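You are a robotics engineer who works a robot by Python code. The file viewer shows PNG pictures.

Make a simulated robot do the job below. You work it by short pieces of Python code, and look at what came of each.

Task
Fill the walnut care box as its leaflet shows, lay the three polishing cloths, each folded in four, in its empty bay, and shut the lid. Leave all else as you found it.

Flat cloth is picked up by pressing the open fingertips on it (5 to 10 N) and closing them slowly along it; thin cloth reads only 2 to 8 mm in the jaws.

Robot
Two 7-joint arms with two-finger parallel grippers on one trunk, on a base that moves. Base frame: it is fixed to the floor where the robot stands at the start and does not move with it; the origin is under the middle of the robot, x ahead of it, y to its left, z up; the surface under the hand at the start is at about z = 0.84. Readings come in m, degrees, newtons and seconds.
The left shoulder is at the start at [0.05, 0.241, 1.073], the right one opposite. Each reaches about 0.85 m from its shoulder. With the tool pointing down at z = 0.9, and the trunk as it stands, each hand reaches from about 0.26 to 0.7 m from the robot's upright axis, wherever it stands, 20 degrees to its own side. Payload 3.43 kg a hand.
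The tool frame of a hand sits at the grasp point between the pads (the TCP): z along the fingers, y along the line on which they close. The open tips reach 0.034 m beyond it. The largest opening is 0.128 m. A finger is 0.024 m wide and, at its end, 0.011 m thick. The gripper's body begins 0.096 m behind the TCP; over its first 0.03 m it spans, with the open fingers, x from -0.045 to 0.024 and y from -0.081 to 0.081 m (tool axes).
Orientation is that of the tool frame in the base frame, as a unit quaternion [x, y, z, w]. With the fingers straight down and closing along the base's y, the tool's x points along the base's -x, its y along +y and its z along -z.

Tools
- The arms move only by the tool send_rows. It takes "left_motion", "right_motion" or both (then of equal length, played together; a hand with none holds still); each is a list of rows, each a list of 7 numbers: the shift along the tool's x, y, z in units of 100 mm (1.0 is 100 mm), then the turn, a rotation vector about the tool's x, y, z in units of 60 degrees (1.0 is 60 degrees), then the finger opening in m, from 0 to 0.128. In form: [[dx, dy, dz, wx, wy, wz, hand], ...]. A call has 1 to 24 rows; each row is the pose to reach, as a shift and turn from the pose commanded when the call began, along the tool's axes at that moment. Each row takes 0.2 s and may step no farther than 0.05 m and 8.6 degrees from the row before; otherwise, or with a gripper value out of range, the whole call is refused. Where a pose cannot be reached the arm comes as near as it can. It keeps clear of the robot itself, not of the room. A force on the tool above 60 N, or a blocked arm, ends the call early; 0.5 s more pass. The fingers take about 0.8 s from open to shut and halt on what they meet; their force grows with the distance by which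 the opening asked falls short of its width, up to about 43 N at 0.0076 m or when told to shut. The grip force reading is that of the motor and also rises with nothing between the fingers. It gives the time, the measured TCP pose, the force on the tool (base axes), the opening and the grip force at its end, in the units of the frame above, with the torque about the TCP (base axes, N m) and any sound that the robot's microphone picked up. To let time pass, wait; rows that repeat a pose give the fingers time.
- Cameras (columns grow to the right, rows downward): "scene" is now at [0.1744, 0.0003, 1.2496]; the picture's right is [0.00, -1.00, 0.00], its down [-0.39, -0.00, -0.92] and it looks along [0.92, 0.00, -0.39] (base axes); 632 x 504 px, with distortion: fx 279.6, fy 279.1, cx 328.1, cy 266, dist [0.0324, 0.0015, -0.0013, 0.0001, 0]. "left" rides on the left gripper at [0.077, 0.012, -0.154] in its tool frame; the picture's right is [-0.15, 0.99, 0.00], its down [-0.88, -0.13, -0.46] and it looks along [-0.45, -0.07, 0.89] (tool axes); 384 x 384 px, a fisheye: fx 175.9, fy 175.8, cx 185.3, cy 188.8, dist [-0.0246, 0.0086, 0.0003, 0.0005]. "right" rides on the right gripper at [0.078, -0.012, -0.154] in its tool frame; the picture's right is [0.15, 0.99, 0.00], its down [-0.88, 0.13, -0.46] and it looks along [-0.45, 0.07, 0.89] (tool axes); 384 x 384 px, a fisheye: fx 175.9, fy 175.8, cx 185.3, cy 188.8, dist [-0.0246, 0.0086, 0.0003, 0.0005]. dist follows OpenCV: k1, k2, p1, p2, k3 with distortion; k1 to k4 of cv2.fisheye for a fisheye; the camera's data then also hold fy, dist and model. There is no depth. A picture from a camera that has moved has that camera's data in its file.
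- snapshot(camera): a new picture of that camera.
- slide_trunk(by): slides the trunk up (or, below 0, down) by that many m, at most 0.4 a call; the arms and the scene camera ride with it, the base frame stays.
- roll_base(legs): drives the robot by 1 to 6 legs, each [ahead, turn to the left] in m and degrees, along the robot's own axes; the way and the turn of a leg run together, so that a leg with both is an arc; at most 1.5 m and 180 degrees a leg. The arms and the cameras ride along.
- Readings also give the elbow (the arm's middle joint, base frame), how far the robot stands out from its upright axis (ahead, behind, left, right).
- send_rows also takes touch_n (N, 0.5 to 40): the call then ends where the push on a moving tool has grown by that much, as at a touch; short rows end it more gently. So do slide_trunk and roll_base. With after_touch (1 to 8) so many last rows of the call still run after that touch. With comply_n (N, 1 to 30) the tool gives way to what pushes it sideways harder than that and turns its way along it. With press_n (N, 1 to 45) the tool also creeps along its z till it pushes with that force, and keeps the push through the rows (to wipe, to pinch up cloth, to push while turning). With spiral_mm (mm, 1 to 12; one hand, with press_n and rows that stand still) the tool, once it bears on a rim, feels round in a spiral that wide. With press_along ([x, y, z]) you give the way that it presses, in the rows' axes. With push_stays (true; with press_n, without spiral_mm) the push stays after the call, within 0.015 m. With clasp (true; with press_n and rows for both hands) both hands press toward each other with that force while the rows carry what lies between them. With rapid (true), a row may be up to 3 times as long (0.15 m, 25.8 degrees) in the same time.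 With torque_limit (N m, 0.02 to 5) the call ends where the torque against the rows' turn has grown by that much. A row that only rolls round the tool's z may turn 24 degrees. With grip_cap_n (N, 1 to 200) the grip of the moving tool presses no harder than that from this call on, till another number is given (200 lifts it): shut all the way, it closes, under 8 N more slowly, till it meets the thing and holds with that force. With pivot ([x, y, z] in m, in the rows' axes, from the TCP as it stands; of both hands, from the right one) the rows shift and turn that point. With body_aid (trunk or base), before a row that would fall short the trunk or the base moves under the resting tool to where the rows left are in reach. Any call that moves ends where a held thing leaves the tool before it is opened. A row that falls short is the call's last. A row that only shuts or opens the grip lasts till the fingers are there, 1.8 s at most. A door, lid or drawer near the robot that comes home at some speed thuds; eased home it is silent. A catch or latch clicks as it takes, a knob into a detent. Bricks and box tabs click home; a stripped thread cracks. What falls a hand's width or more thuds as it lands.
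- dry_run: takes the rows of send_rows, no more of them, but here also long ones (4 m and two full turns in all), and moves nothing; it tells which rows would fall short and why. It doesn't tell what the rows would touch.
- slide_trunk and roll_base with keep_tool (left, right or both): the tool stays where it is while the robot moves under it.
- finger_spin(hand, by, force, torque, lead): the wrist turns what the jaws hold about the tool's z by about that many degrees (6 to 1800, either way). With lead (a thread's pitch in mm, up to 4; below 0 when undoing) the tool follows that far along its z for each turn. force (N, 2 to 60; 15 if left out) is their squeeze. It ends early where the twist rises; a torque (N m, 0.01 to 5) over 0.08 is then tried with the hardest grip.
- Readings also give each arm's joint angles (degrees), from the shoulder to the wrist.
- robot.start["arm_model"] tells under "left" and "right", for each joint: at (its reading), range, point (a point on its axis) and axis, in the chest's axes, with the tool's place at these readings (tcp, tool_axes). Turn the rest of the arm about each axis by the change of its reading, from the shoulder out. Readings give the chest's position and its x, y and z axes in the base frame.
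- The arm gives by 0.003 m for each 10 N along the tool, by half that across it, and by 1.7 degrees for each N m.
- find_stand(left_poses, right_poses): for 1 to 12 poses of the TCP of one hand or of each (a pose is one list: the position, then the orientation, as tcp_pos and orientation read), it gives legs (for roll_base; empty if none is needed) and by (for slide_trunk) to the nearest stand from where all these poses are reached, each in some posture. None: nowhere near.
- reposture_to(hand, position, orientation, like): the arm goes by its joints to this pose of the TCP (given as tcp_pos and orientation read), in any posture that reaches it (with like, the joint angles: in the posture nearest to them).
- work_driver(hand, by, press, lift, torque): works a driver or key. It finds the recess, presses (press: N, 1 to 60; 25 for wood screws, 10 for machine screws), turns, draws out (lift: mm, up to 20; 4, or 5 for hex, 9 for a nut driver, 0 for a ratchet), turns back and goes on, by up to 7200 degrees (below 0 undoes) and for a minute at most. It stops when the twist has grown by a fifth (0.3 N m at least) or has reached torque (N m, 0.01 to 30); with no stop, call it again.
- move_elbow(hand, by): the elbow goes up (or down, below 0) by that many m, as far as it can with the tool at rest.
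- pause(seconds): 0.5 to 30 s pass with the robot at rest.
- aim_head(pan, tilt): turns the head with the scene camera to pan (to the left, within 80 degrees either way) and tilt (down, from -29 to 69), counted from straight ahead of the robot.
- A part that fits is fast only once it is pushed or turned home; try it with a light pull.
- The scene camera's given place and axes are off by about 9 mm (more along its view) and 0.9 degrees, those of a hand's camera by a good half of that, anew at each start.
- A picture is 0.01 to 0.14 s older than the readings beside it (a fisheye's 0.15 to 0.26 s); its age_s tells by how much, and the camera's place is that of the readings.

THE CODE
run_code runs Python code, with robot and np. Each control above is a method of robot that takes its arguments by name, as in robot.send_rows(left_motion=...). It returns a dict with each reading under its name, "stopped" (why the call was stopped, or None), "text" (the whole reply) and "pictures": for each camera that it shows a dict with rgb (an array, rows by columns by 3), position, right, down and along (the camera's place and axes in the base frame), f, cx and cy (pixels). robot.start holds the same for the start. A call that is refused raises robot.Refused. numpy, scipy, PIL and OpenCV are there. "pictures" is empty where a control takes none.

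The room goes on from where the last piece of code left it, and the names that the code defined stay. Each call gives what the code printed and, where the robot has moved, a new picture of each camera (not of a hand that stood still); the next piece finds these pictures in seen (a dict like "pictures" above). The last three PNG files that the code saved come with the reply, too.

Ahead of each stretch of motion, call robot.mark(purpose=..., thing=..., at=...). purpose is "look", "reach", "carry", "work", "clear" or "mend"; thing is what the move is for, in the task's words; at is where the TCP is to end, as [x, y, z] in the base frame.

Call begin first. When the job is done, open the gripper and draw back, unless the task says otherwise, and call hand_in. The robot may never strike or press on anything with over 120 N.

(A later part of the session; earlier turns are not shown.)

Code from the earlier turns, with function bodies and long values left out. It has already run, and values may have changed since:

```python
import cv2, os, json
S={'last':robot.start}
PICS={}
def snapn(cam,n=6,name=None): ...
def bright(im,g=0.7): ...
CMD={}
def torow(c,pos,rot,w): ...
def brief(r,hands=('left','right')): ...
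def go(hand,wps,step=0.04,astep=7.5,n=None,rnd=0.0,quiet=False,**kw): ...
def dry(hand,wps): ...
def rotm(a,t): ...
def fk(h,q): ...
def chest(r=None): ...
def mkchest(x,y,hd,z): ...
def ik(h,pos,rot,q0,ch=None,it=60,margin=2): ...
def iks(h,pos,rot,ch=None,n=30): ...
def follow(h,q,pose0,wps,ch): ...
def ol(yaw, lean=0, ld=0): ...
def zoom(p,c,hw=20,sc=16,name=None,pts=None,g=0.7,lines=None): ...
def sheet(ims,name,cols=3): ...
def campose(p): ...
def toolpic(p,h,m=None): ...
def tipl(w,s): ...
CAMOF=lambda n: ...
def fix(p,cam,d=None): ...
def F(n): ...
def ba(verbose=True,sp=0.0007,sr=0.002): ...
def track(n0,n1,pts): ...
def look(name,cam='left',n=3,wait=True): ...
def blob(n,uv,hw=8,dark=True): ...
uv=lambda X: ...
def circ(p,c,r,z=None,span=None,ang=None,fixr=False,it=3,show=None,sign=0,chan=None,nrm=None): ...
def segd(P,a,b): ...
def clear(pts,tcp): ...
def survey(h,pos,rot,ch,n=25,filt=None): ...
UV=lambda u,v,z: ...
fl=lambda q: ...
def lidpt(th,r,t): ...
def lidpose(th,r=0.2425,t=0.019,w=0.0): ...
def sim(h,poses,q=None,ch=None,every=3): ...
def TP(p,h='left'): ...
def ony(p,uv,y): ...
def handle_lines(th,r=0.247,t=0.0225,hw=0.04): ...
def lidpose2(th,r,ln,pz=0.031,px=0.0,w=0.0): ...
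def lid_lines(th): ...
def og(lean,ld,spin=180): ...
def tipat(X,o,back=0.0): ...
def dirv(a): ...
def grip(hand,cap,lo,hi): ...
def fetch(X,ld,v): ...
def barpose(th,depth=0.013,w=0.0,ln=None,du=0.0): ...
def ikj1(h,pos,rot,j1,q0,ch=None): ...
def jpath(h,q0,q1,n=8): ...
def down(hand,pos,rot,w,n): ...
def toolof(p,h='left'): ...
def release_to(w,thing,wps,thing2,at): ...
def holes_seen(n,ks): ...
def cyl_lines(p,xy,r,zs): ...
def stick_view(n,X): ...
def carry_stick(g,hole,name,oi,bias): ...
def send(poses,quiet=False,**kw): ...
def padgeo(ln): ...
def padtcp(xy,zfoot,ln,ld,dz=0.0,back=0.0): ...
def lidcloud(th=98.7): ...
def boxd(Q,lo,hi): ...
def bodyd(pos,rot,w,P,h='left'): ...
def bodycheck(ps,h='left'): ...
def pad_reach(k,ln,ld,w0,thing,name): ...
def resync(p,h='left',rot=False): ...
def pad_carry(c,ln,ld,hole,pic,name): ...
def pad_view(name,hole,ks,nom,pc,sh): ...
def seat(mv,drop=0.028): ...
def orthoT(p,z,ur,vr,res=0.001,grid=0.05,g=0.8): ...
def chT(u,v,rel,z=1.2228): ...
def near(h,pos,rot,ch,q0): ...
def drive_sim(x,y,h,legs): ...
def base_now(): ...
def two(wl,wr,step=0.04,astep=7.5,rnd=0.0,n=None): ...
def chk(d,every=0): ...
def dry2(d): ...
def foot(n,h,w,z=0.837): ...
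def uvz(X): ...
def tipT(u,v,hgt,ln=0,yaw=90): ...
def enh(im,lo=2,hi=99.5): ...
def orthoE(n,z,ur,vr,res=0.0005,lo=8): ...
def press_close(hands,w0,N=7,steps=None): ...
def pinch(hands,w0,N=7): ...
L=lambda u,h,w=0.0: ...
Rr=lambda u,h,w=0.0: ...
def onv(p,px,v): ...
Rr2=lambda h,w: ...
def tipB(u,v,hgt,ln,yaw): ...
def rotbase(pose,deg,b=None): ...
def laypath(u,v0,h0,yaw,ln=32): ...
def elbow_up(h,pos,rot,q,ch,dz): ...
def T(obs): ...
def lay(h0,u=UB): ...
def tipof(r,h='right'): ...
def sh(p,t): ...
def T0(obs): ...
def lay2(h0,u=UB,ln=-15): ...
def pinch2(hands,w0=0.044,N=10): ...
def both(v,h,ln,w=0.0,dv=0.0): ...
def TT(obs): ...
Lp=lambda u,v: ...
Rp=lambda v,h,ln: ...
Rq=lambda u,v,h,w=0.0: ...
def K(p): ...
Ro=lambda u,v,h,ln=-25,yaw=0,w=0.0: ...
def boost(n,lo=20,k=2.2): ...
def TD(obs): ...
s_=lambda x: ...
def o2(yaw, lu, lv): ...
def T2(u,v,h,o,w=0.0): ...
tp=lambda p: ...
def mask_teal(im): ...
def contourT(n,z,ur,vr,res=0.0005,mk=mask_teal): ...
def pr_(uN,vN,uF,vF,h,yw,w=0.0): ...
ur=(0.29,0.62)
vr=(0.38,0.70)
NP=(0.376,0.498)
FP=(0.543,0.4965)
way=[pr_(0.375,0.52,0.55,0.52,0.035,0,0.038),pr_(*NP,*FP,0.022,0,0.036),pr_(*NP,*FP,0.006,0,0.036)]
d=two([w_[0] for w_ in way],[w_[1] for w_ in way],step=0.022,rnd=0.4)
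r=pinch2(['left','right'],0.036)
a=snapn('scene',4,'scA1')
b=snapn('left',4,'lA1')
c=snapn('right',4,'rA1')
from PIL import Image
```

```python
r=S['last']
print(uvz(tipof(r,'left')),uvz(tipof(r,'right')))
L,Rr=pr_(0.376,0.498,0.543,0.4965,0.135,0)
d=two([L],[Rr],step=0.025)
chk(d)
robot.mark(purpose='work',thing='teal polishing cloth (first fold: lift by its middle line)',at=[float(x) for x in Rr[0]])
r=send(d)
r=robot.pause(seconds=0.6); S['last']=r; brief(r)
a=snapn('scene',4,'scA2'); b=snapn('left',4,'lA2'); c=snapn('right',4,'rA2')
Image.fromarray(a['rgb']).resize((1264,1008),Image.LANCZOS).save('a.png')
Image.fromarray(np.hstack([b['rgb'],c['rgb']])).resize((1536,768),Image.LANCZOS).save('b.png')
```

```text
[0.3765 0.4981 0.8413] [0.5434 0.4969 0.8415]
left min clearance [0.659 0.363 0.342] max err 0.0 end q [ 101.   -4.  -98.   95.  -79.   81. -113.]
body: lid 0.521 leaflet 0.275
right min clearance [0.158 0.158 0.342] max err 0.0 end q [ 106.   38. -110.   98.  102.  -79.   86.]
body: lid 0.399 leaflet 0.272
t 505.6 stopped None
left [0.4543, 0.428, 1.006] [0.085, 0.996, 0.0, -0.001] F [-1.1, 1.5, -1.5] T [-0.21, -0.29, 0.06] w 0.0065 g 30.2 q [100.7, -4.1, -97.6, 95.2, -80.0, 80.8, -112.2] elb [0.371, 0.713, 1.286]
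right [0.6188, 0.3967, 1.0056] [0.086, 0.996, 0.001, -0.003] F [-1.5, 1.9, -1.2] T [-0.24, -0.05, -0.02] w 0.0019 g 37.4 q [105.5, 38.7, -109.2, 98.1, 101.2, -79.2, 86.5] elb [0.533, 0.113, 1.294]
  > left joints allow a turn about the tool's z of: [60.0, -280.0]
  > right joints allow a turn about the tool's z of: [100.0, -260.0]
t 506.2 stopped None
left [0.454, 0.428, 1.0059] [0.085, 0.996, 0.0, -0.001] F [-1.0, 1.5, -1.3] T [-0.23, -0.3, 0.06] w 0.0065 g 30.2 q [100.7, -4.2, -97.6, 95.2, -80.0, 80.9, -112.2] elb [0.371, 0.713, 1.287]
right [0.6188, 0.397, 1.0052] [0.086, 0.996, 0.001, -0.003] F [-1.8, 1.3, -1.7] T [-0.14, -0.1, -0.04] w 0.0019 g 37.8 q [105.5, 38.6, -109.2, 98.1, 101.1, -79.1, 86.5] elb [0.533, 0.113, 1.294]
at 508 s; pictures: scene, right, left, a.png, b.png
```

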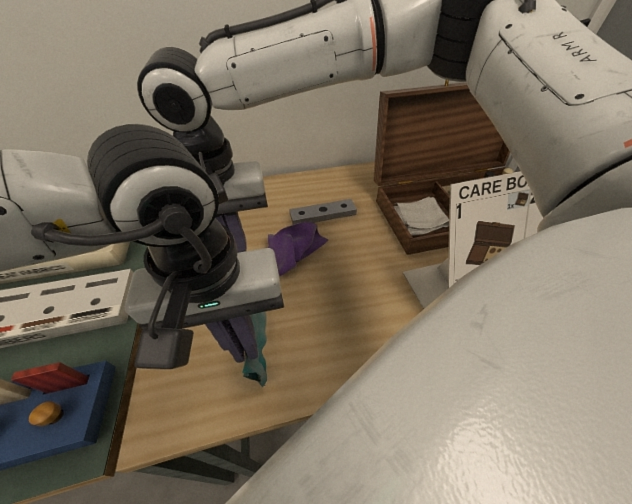

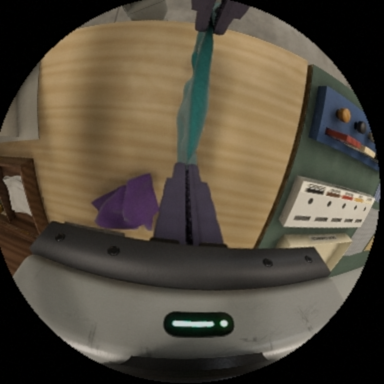

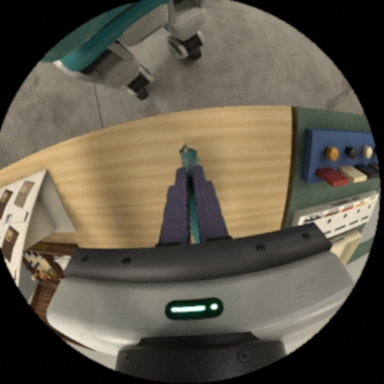

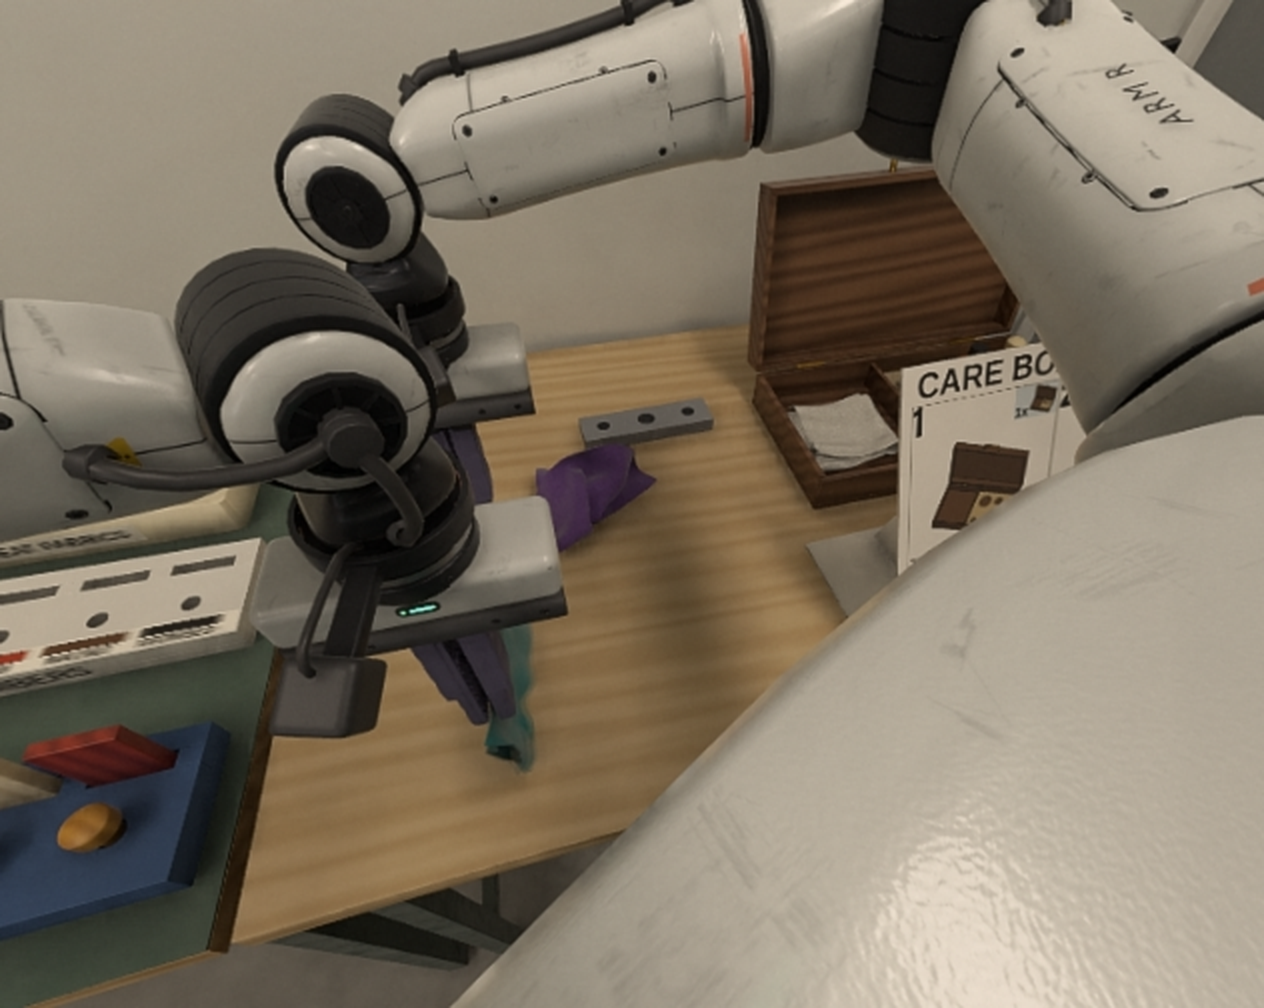

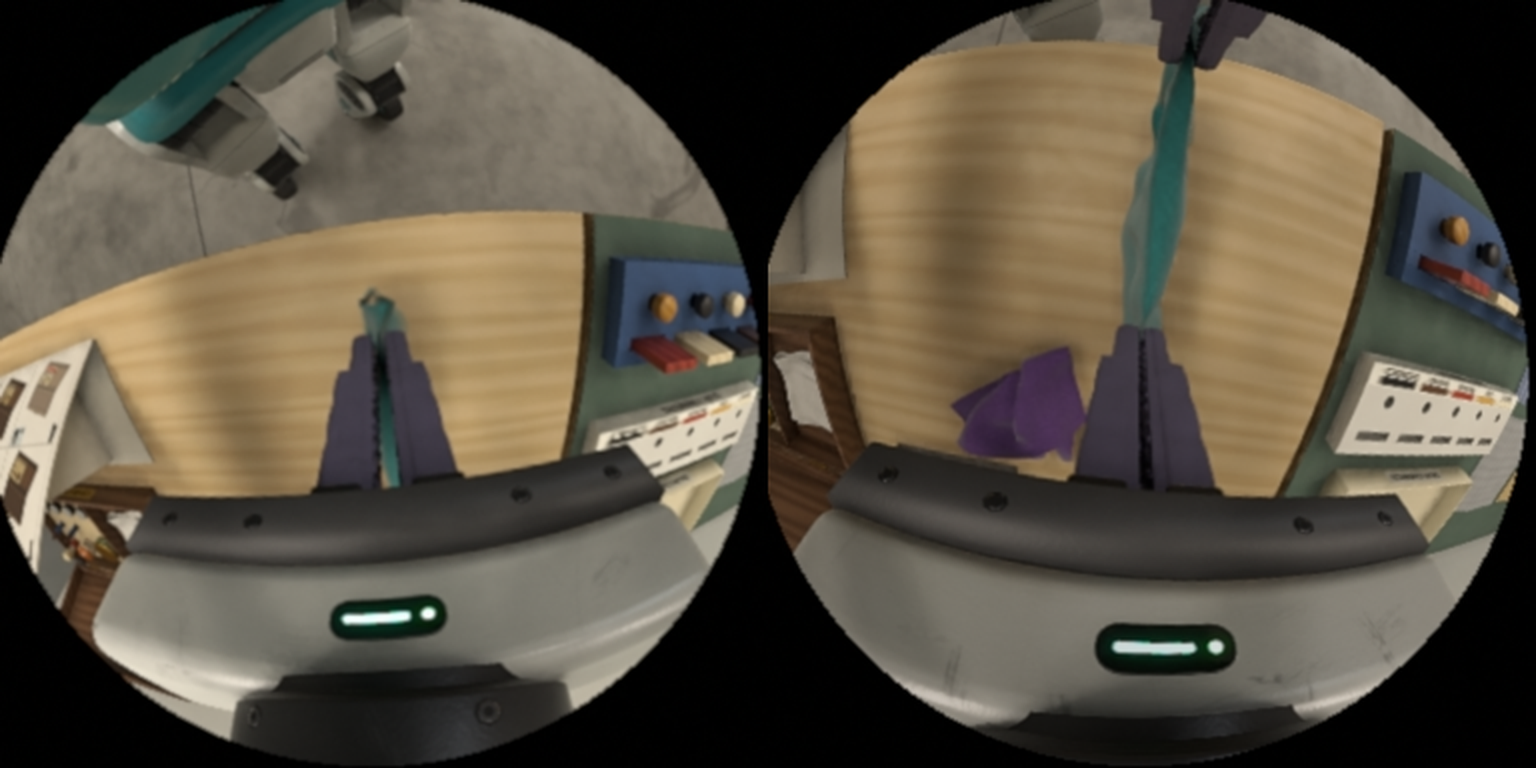

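```python
def pb(dv,h,ln,w=0.0,uN=0.376,uF=0.543,vN=0.498,vF=0.4965):
    return (*tipB(uN,vN+dv,h,ln,0),w),(*tipB(uF,vF+dv,h,ln,0),w)
path=[pb(0.005,0.112,3),pb(0.035,0.066,8),pb(0.075,0.033,12),pb(0.115,0.016,15)]
d=two([p[0] for p in path],[p[1] for p in path],step=0.02,rnd=0.5)
chk(d); dry2(d)
robot.mark(purpose='work',thing='teal polishing cloth (first fold: lay the doubled cloth down)',at=[float(x) for x in path[-1][1][0]])
r=send(d)
r=robot.pause(seconds=0.5); S['last']=r
a=snapn('scene',4,'scA3'); b=snapn('left',4,'lA3'); c=snapn('right',4,'rA3')
Image.fromarray(a['rgb']).resize((1264,1008),Image.LANCZOS).save('a.png')
Image.fromarray(np.hstack([b['rgb'],c['rgb']])).resize((1536,768),Image.LANCZOS).save('b.png')
sheet([orthoT(F(n),0.842,(0.31,0.65),(0.43,0.68),0.0005) for n in ['scA3','lA3','rA3']],'c.png')
```

```text
left min clearance [0.695 0.4   0.353] max err 0.0 end q [  85.   22. -105.   98.  -86.   64. -136.]
body: lid 0.540 leaflet 0.295
right min clearance [0.194 0.198 0.354] max err 0.0001 end q [  88.   -1. -114.   48.  101.  -86.   77.]
body: lid 0.417 leaflet 0.284
every row is in reach
t 510.4 stopped None
left [0.4755, 0.5499, 0.8895] [0.084, 0.988, -0.129, -0.01] F [1.6, 0.8, 0.0] T [-0.2, 0.06, -0.06] w 0.0061 g 29.7 q [85.4, 21.9, -105.4, 98.0, -85.7, 63.0, -136.4] elb [0.313, 0.841, 1.204]
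right [0.6398, 0.5209, 0.8895] [0.083, 0.988, -0.13, -0.009] F [-1.0, 0.8, 0.0] T [-0.1, -0.23, 0.1] w 0.0019 g 38.0 q [87.1, -1.0, -112.8, 47.6, 100.1, -85.9, 77.6] elb [0.521, 0.325, 1.209]
  > left joints allow a turn about the tool's z of: [30.0, -310.0]
  > right joints allow a turn about the tool's z of: [90.0, -250.0]
at 511 s; pictures: scene, right, left, a.png, b.png, c.png
```

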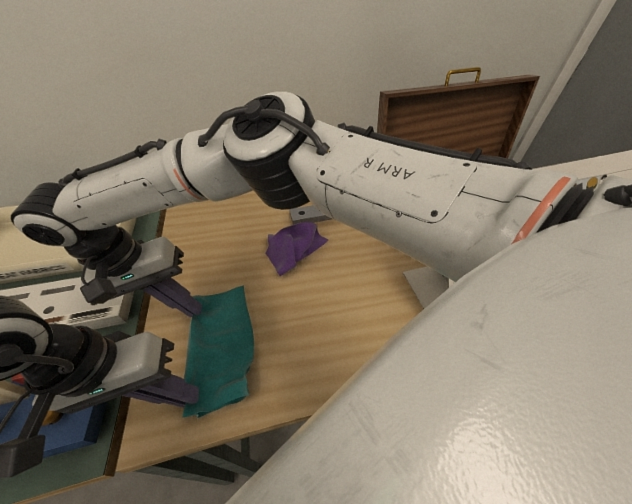

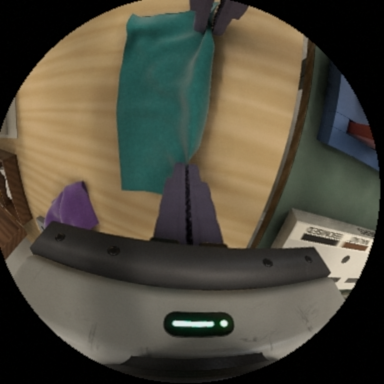

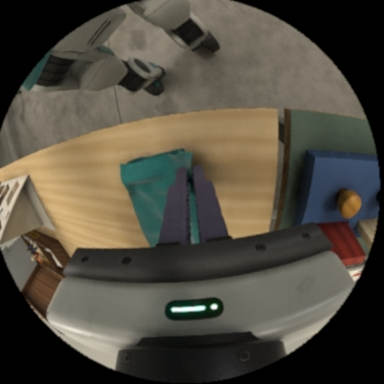

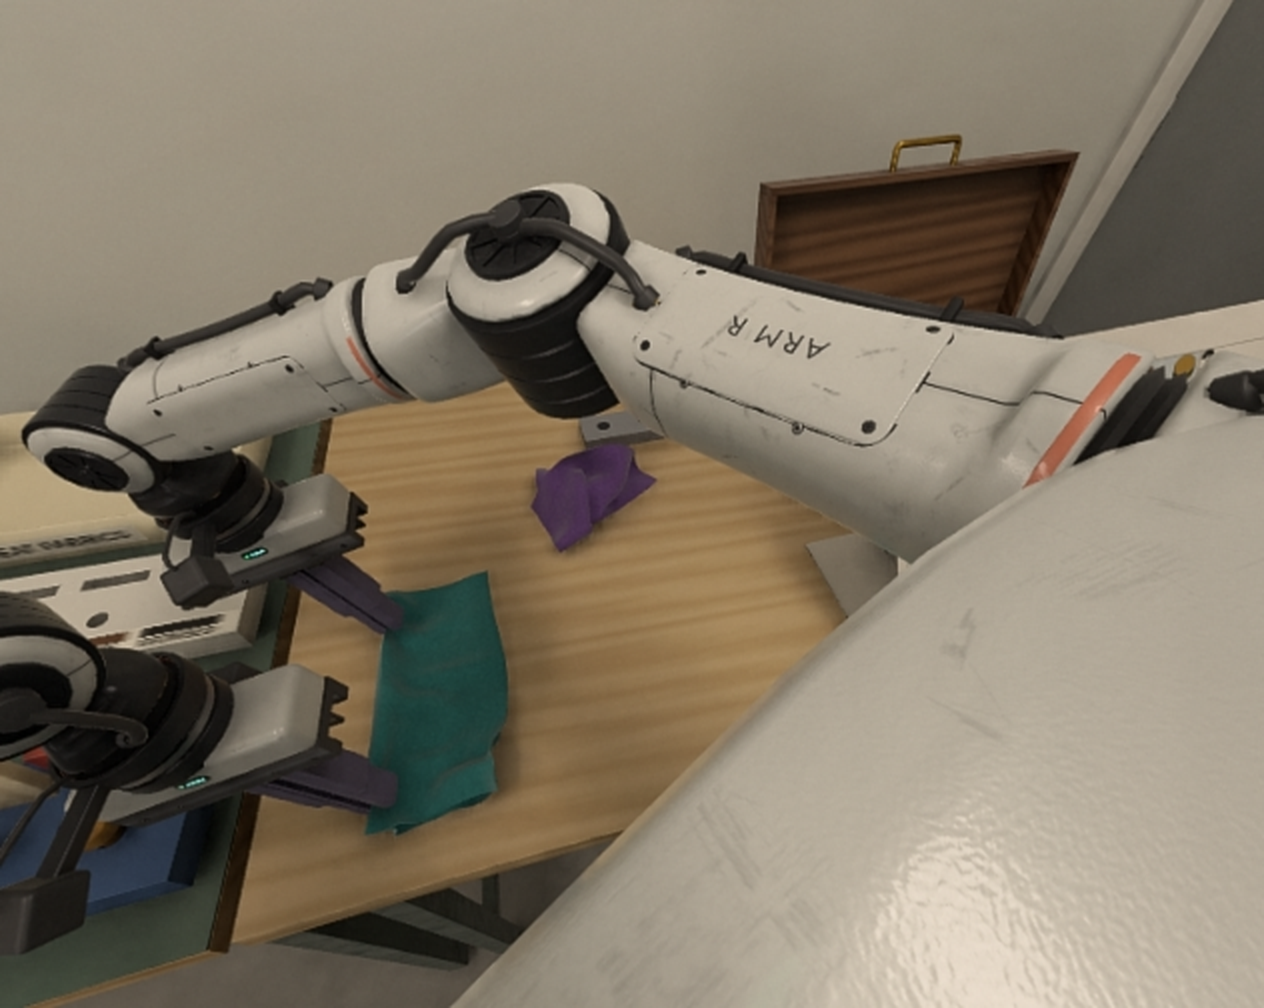

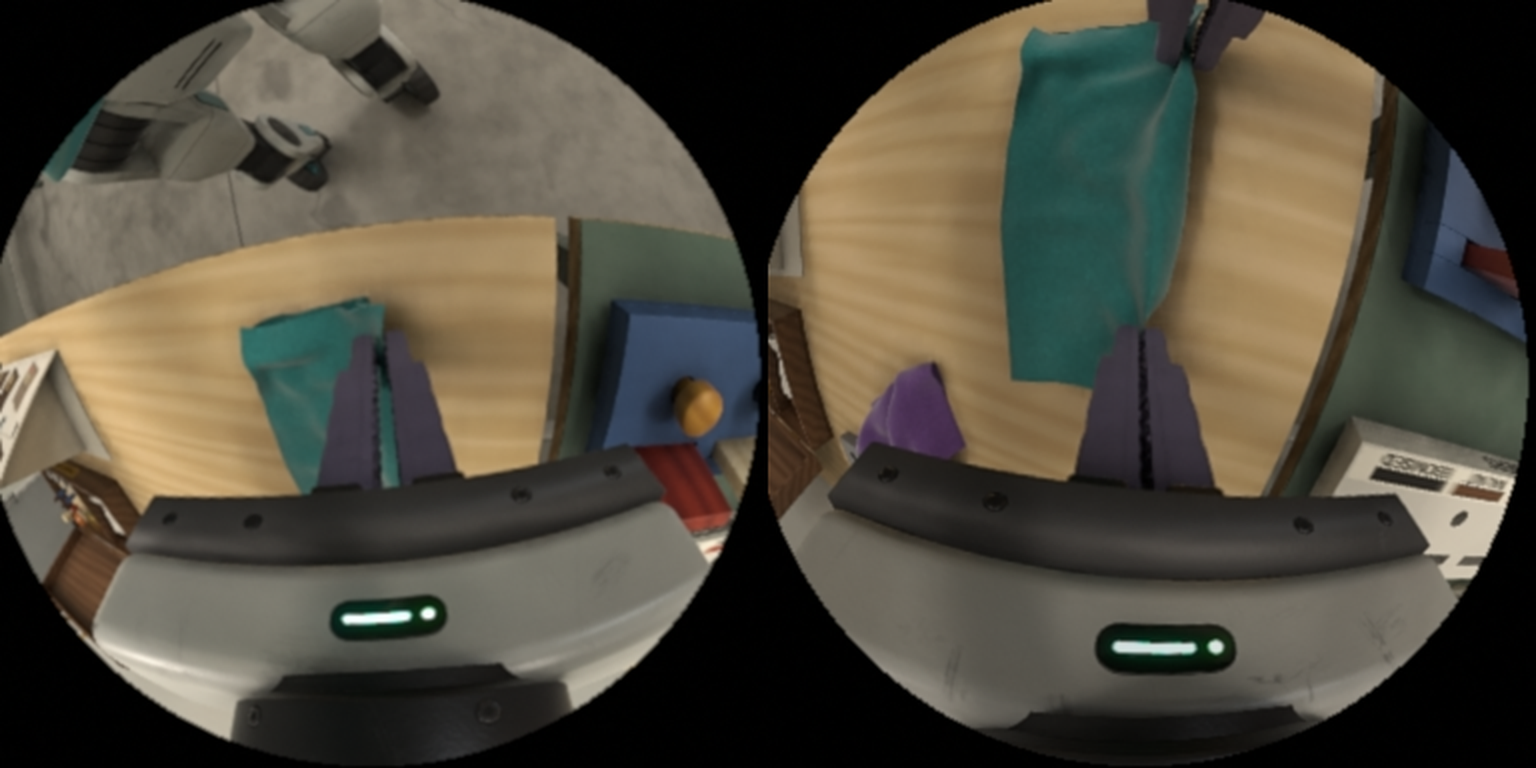

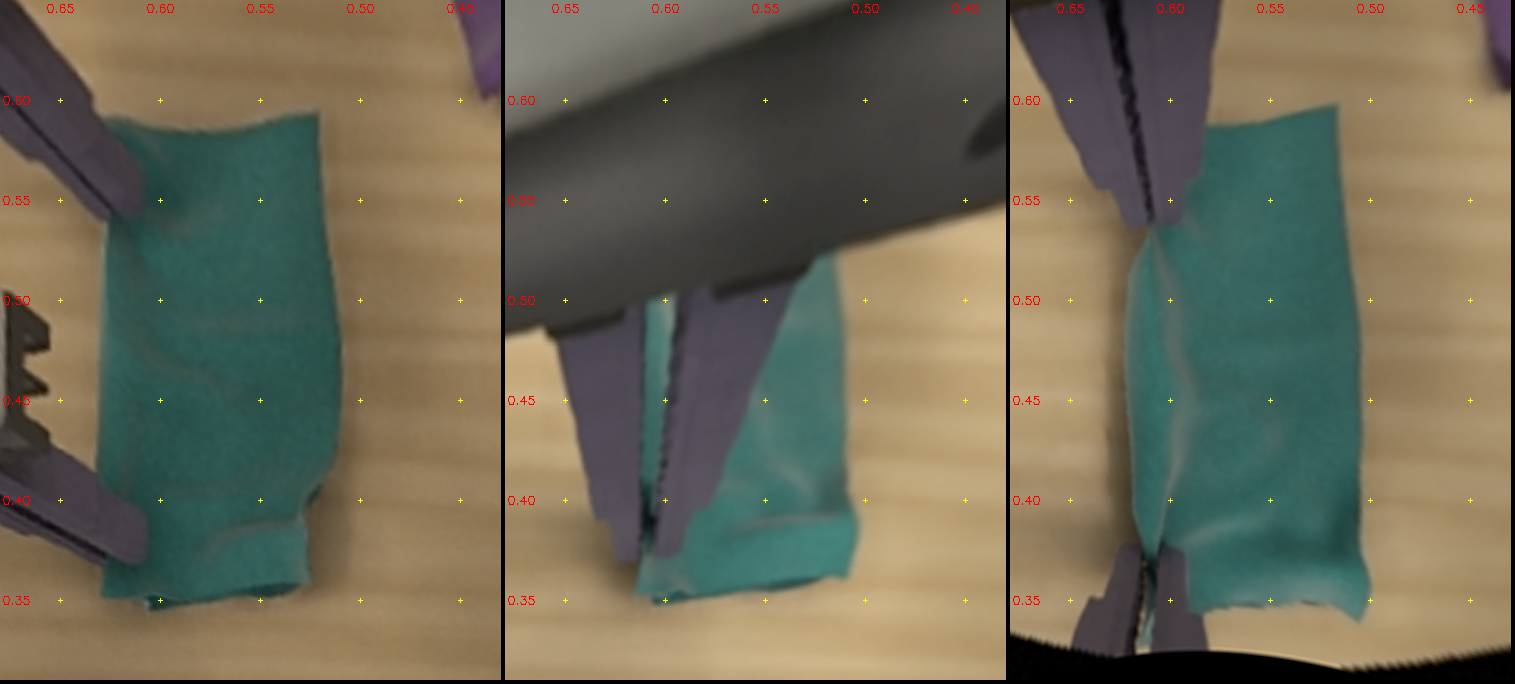

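```python
p=boost('scA3',15,2.4); z1=zoom(p,(220,352),(50,75),7,g=1.0)
p=boost('rA3',15,2.0); z2=zoom(p,(168,105),(65,105),5,g=1.0)
p=boost('lA3',15,2.0); z3=zoom(p,(160,185),(50,50),8,g=1.0)
sheet([z1,z2],'a.png',2); sheet([z3],'b.png',1)
```

```text
at 511 s; pictures: a.png, b.png
```

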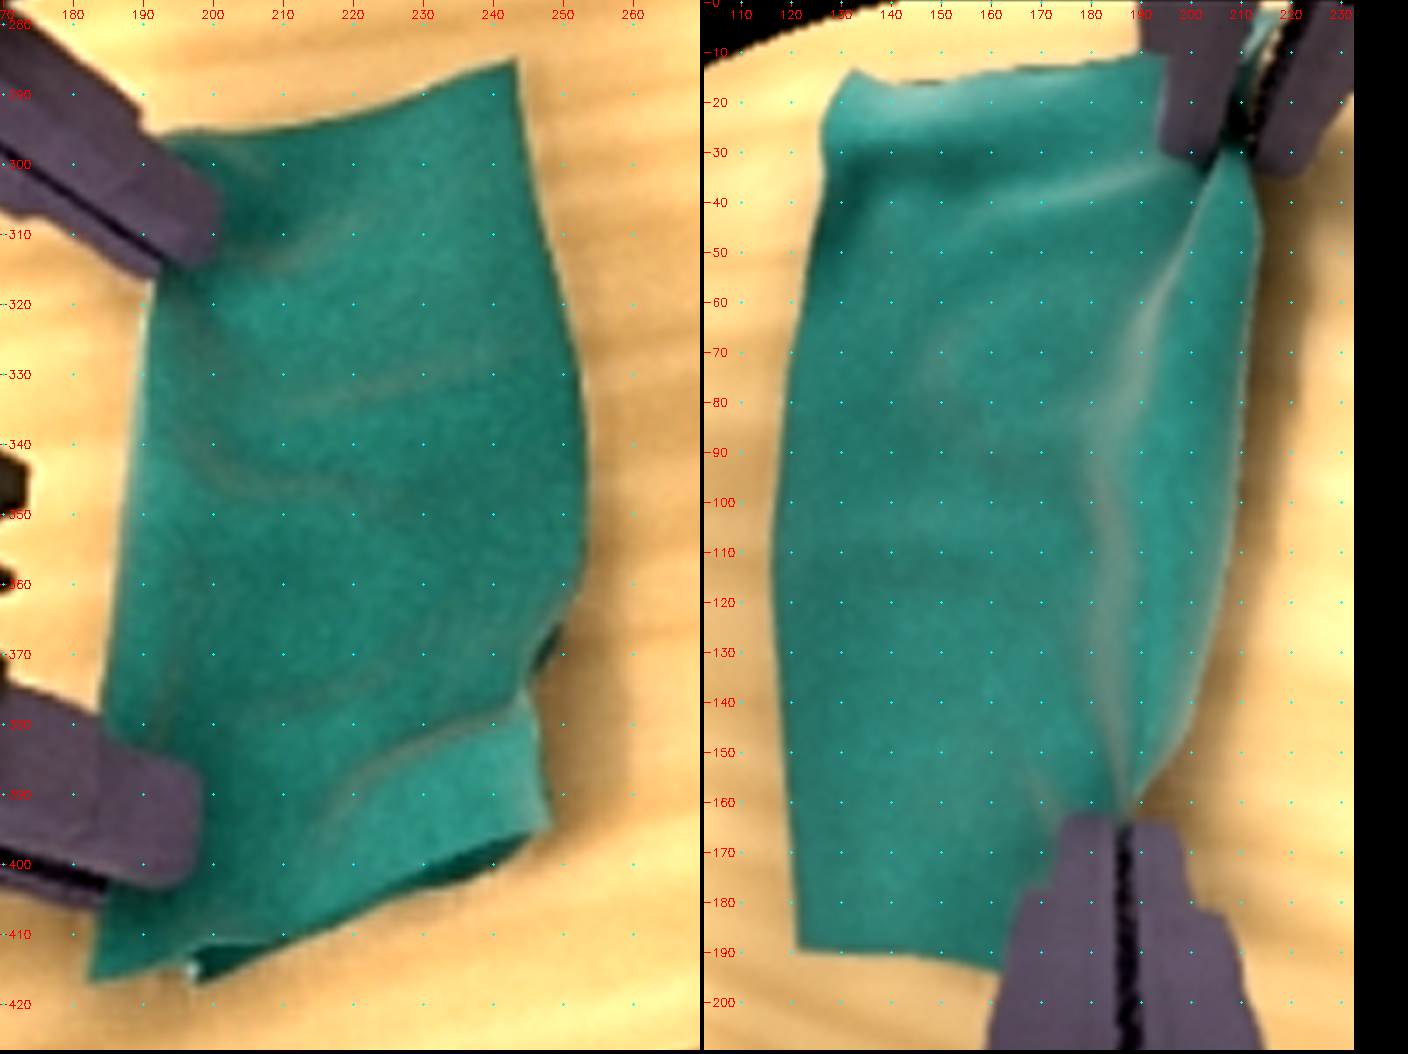

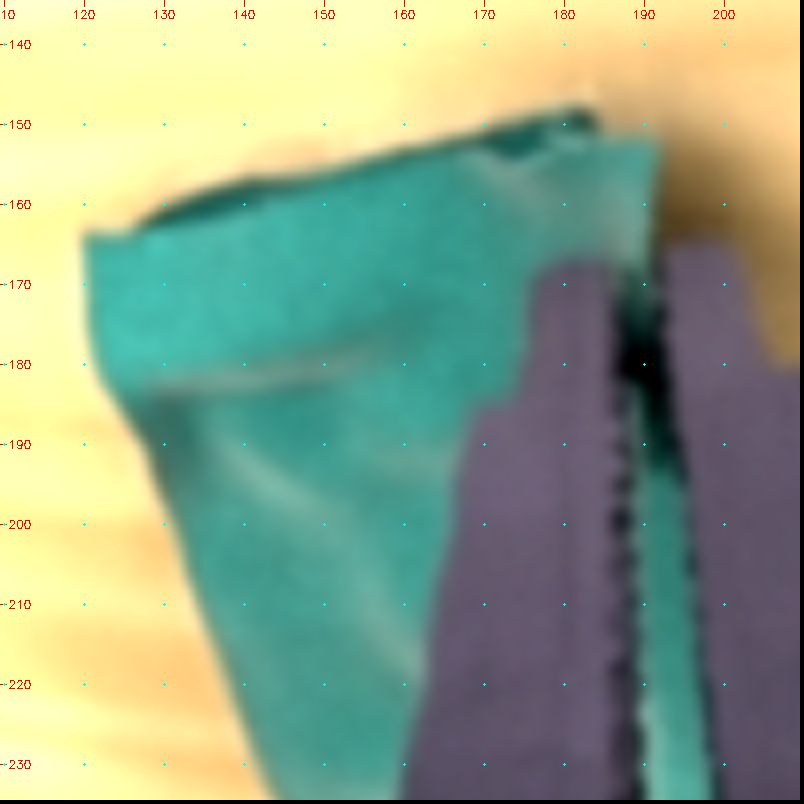

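```python
path=[pb(0.115,0.016,15,0.014),pb(0.121,0.020,15,0.014),pb(0.130,0.045,13,0.014),pb(0.128,0.085,8,0.02)]
d={'left':[path[0][0]]+[p[0] for p in path],'right':[path[0][1]]+[p[1] for p in path]}
chk(d)
robot.mark(purpose='clear',thing='teal polishing cloth (let go after the first fold)',at=[float(x) for x in path[-1][1][0]])
r=send(d)
r=robot.pause(seconds=0.5); S['last']=r
a=snapn('scene',6,'scA4'); b=snapn('left',6,'lA4'); c=snapn('right',6,'rA4')
sheet([orthoE(n,0.843,(0.31,0.65),(0.45,0.68),0.0005) for n in ['scA4','lA4','rA4']],'c.png')
print(list(PICS.keys())[-140:])
```

```text
left min clearance [0.725 0.529 0.466] max err 0.0001 end q [  95.   21. -103.  102.  -82.   72. -131.]
body: lid 0.623 leaflet 0.425
right min clearance [0.25  0.266 0.485] max err 0.0 end q [  95.    6. -108.   60.  102.  -85.   81.]
body: lid 0.523 leaflet 0.419
t 513.1 stopped None
left [0.4772, 0.5589, 0.959] [0.083, 0.994, -0.071, -0.006] F [0.8, -0.4, -1.5] T [0.07, 0.1, -0.13] w 0.0201 g 0.0 q [94.5, 20.8, -102.3, 101.7, -82.6, 72.4, -131.1] elb [0.318, 0.837, 1.251]
right [0.6409, 0.529, 0.9598] [0.084, 0.994, -0.067, -0.003] F [-0.6, 0.0, -0.2] T [0.04, -0.02, 0.12] w 0.0198 g 0.0 q [95.9, 6.4, -109.4, 60.6, 103.2, -84.4, 81.7] elb [0.535, 0.288, 1.257]
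  > left joints allow a turn about the tool's z of: [40.0, -330.0]
  > right joints allow a turn about the tool's z of: [90.0, -250.0]
['s46', 'l47a', 'l47', 'r47', 's47', 'l48', 's48', 'l49', 's49', 'l50', 'r50', 's50', 'sc_w10', 'l_w10', 'r_w10', 'sc_w11', 'l_w11', 'r_w11', 'sc_w12', 'l_w12', 'r_w12', 'sc_w13', 'l_w13', 'r_w13', 'r_w14', 'l_w14', 'sc_w14', 'r_w15', 'sc_w15', 'r_w16', 'sc_w16', 'l_w16', 'r_w17', 'r_w18', 'sc_w18', 'l_w18', 'r_w19', 'sc_w19', 'r_w20', 'sc_w20', 'r_w21', 'sc_w21', 'r_w22', 'sc_w22', 'r_t1', 'l_t1', 'sc_t1', 'l_t2', 'r_t2', 'l_t3', 'r_t3', 'r_t4', 'sc_t4', 'r_t5', 'r_t6', 'sc_t6', 'l_t6', 'r_t7', 'r_t8', 'sc_t8', 'r_t9', 'sc_t9', 'r_t10', 'sc_t10', 'r_t11', 'sc_t11', 'l_t12', 'r_t12', 'sc_t12', 'l_t13', 'r_t13', 'sc_t13', 'l_t14', 'r_t14', 'sc_t14', 'l_t15', 'r_t15', 'sc_t15', 'r_t16', 'sc_t16', 'r_t17', 'sc_t17', 'r_t18', 'sc_t18', 'l_t18', 'r_t19', 'sc_t19', 'l_t19', 'r_t20', 'sc_t20', 'r_t21', 'sc_t21', 'r_t22', 'sc_t22', 'r_t23', 'l_t24', 'r_t24', 'sc_t24', 'l_t25', 'r_t25', 'sc_t25', 'l_t26', 'sc_t26', 'r_t26', 'l_t27', 'sc_t27', 'r_t27', 'l_t28', 'sc_t28', 'l_t29', 'sc_t29', 'r_t29', 'sc_t30', 'l_t30', 'l_t31', 'sc_t31', 'r_t31', 'l_t32', 'sc_t32', 'r_t32', 'l_t33', 'r_t33', 'sc_t33', 'l_t34', 'sc_t34', 'r_t34', 'l_t35', 'r_t35', 'scA1', 'lA1', 'rA1', 'scA2', 'lA2', 'rA2', 'scA3', 'lA3', 'rA3', 'scA4', 'lA4', 'rA4']
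at 514 s; pictures: scene, right, left, c.png
```

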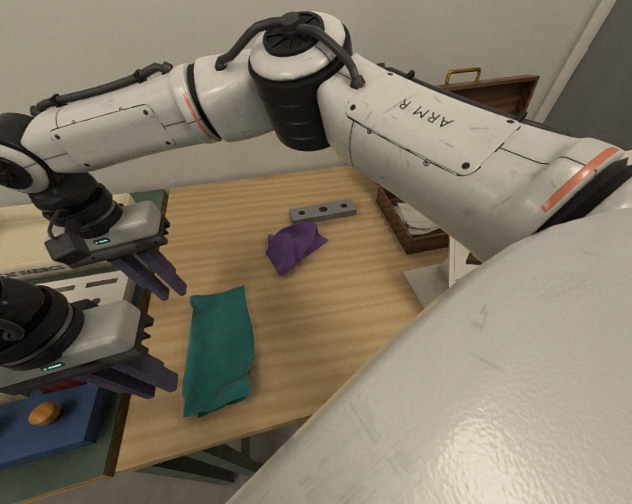

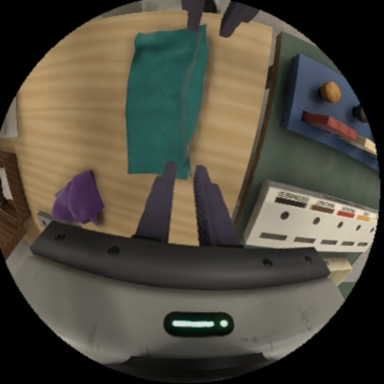

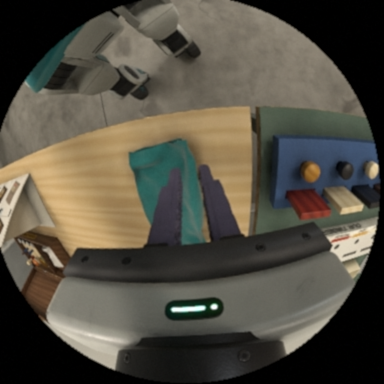

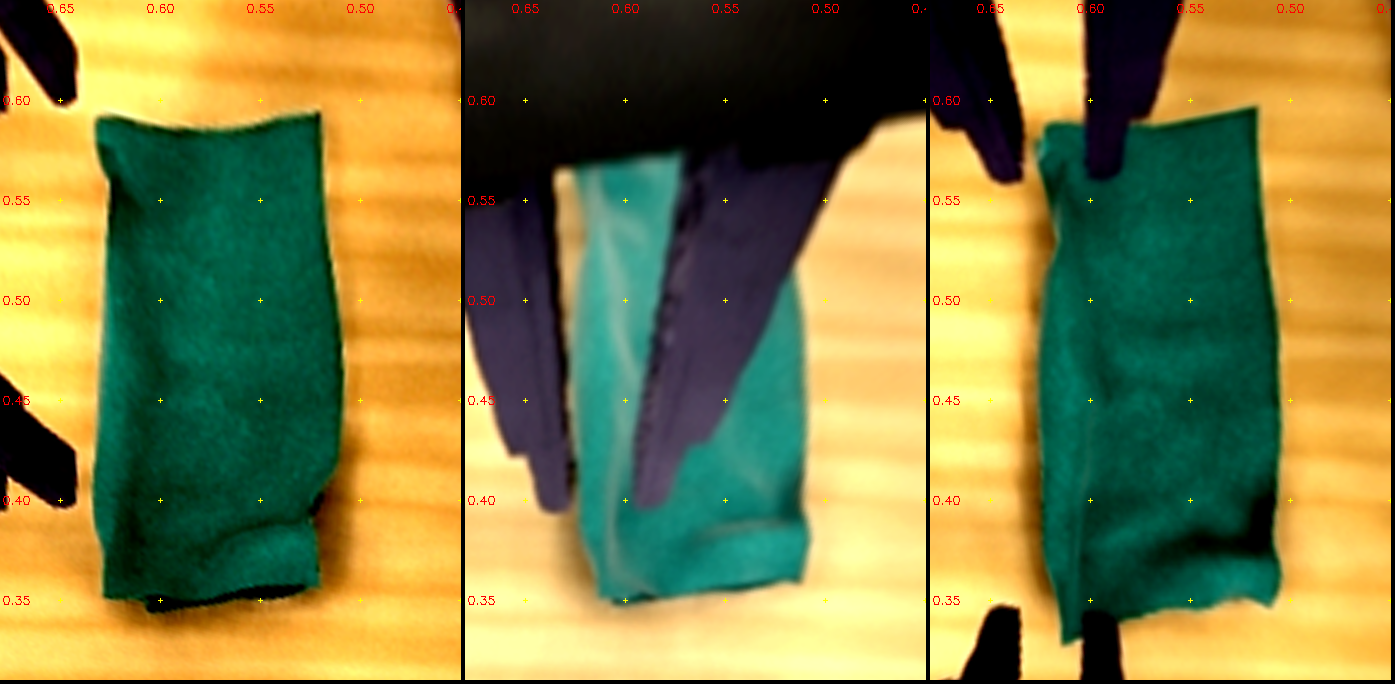

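```python
def lab(n,sc=1):
    im=bright(F(n)['rgb'],0.8).copy()
    if n.startswith('s'): im=cv2.resize(im,(482,384))
    cv2.putText(im,n,(5,15),0,0.6,(255,0,0),2); return im
sheet([lab(n) for n in ['r_w15','r_w16','l_w16','r_w17','r_w18','l_w18','sc_w18','r_w19','sc_w19','r_w20','r_w21','r_w22']],'a.png',4)
sheet([lab(n) for n in ['r_t15','r_t16','r_t17','r_t18','l_t18','sc_t18','r_t19','l_t19','sc_t19','r_t20','r_t21','r_t22']],'b.png',4)
```

```text
at 514 s; pictures: a.png, b.png
```

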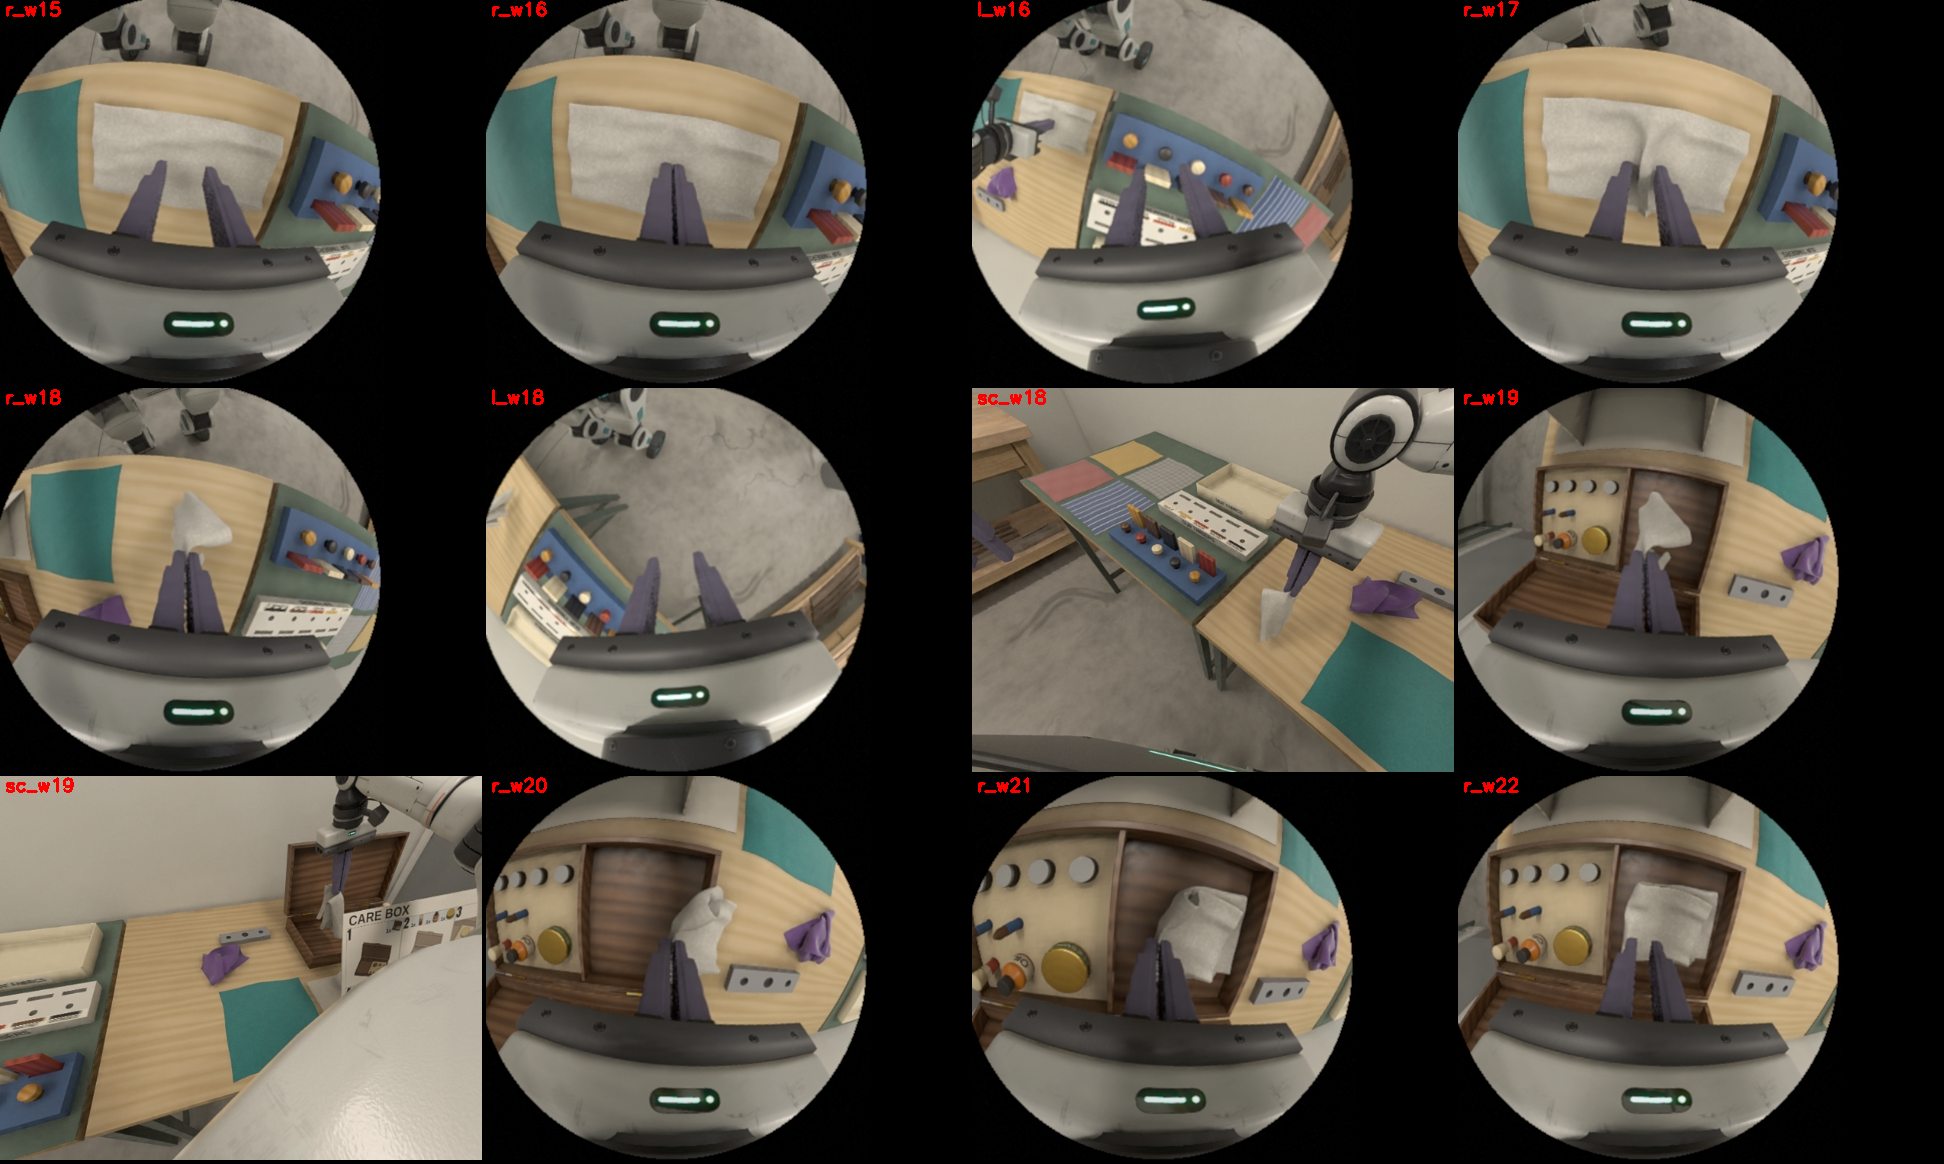

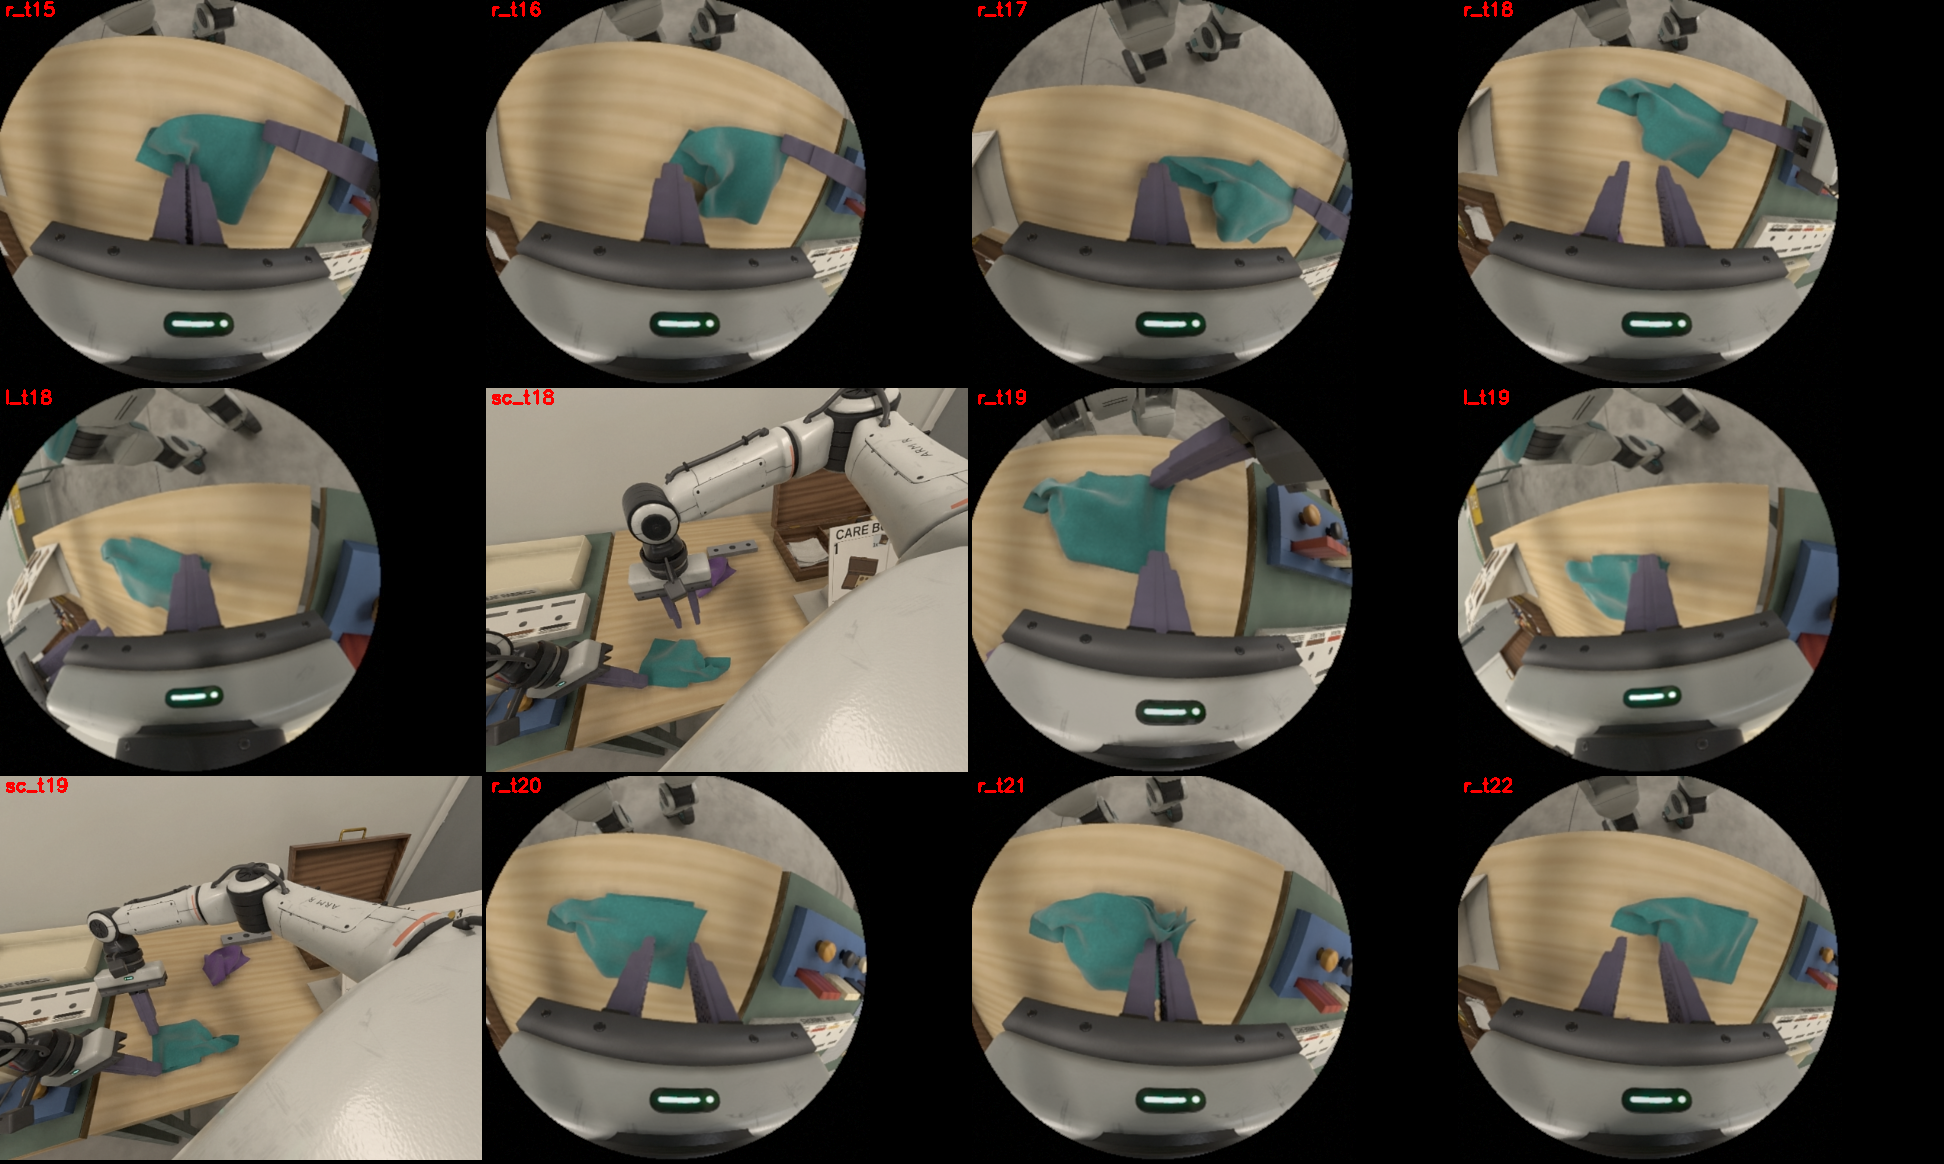

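```python
sheet([lab(n) for n in ['r_t3','r_t4','sc_t4','r_t5','r_t6','sc_t6','l_t6','r_t7','r_t8','r_t9','r_t10','r_t11']],'b.png',4)
z=[zoom(boost(n,10,1.6),(195,135),(70,70),4,g=0.9) for n in ['r_w18','r_w20','r_w21','r_w22','r_t6','r_t7','r_t8','r_t9']]
sheet(z,'a.png',4)
```

```text
at 514 s; pictures: b.png
```

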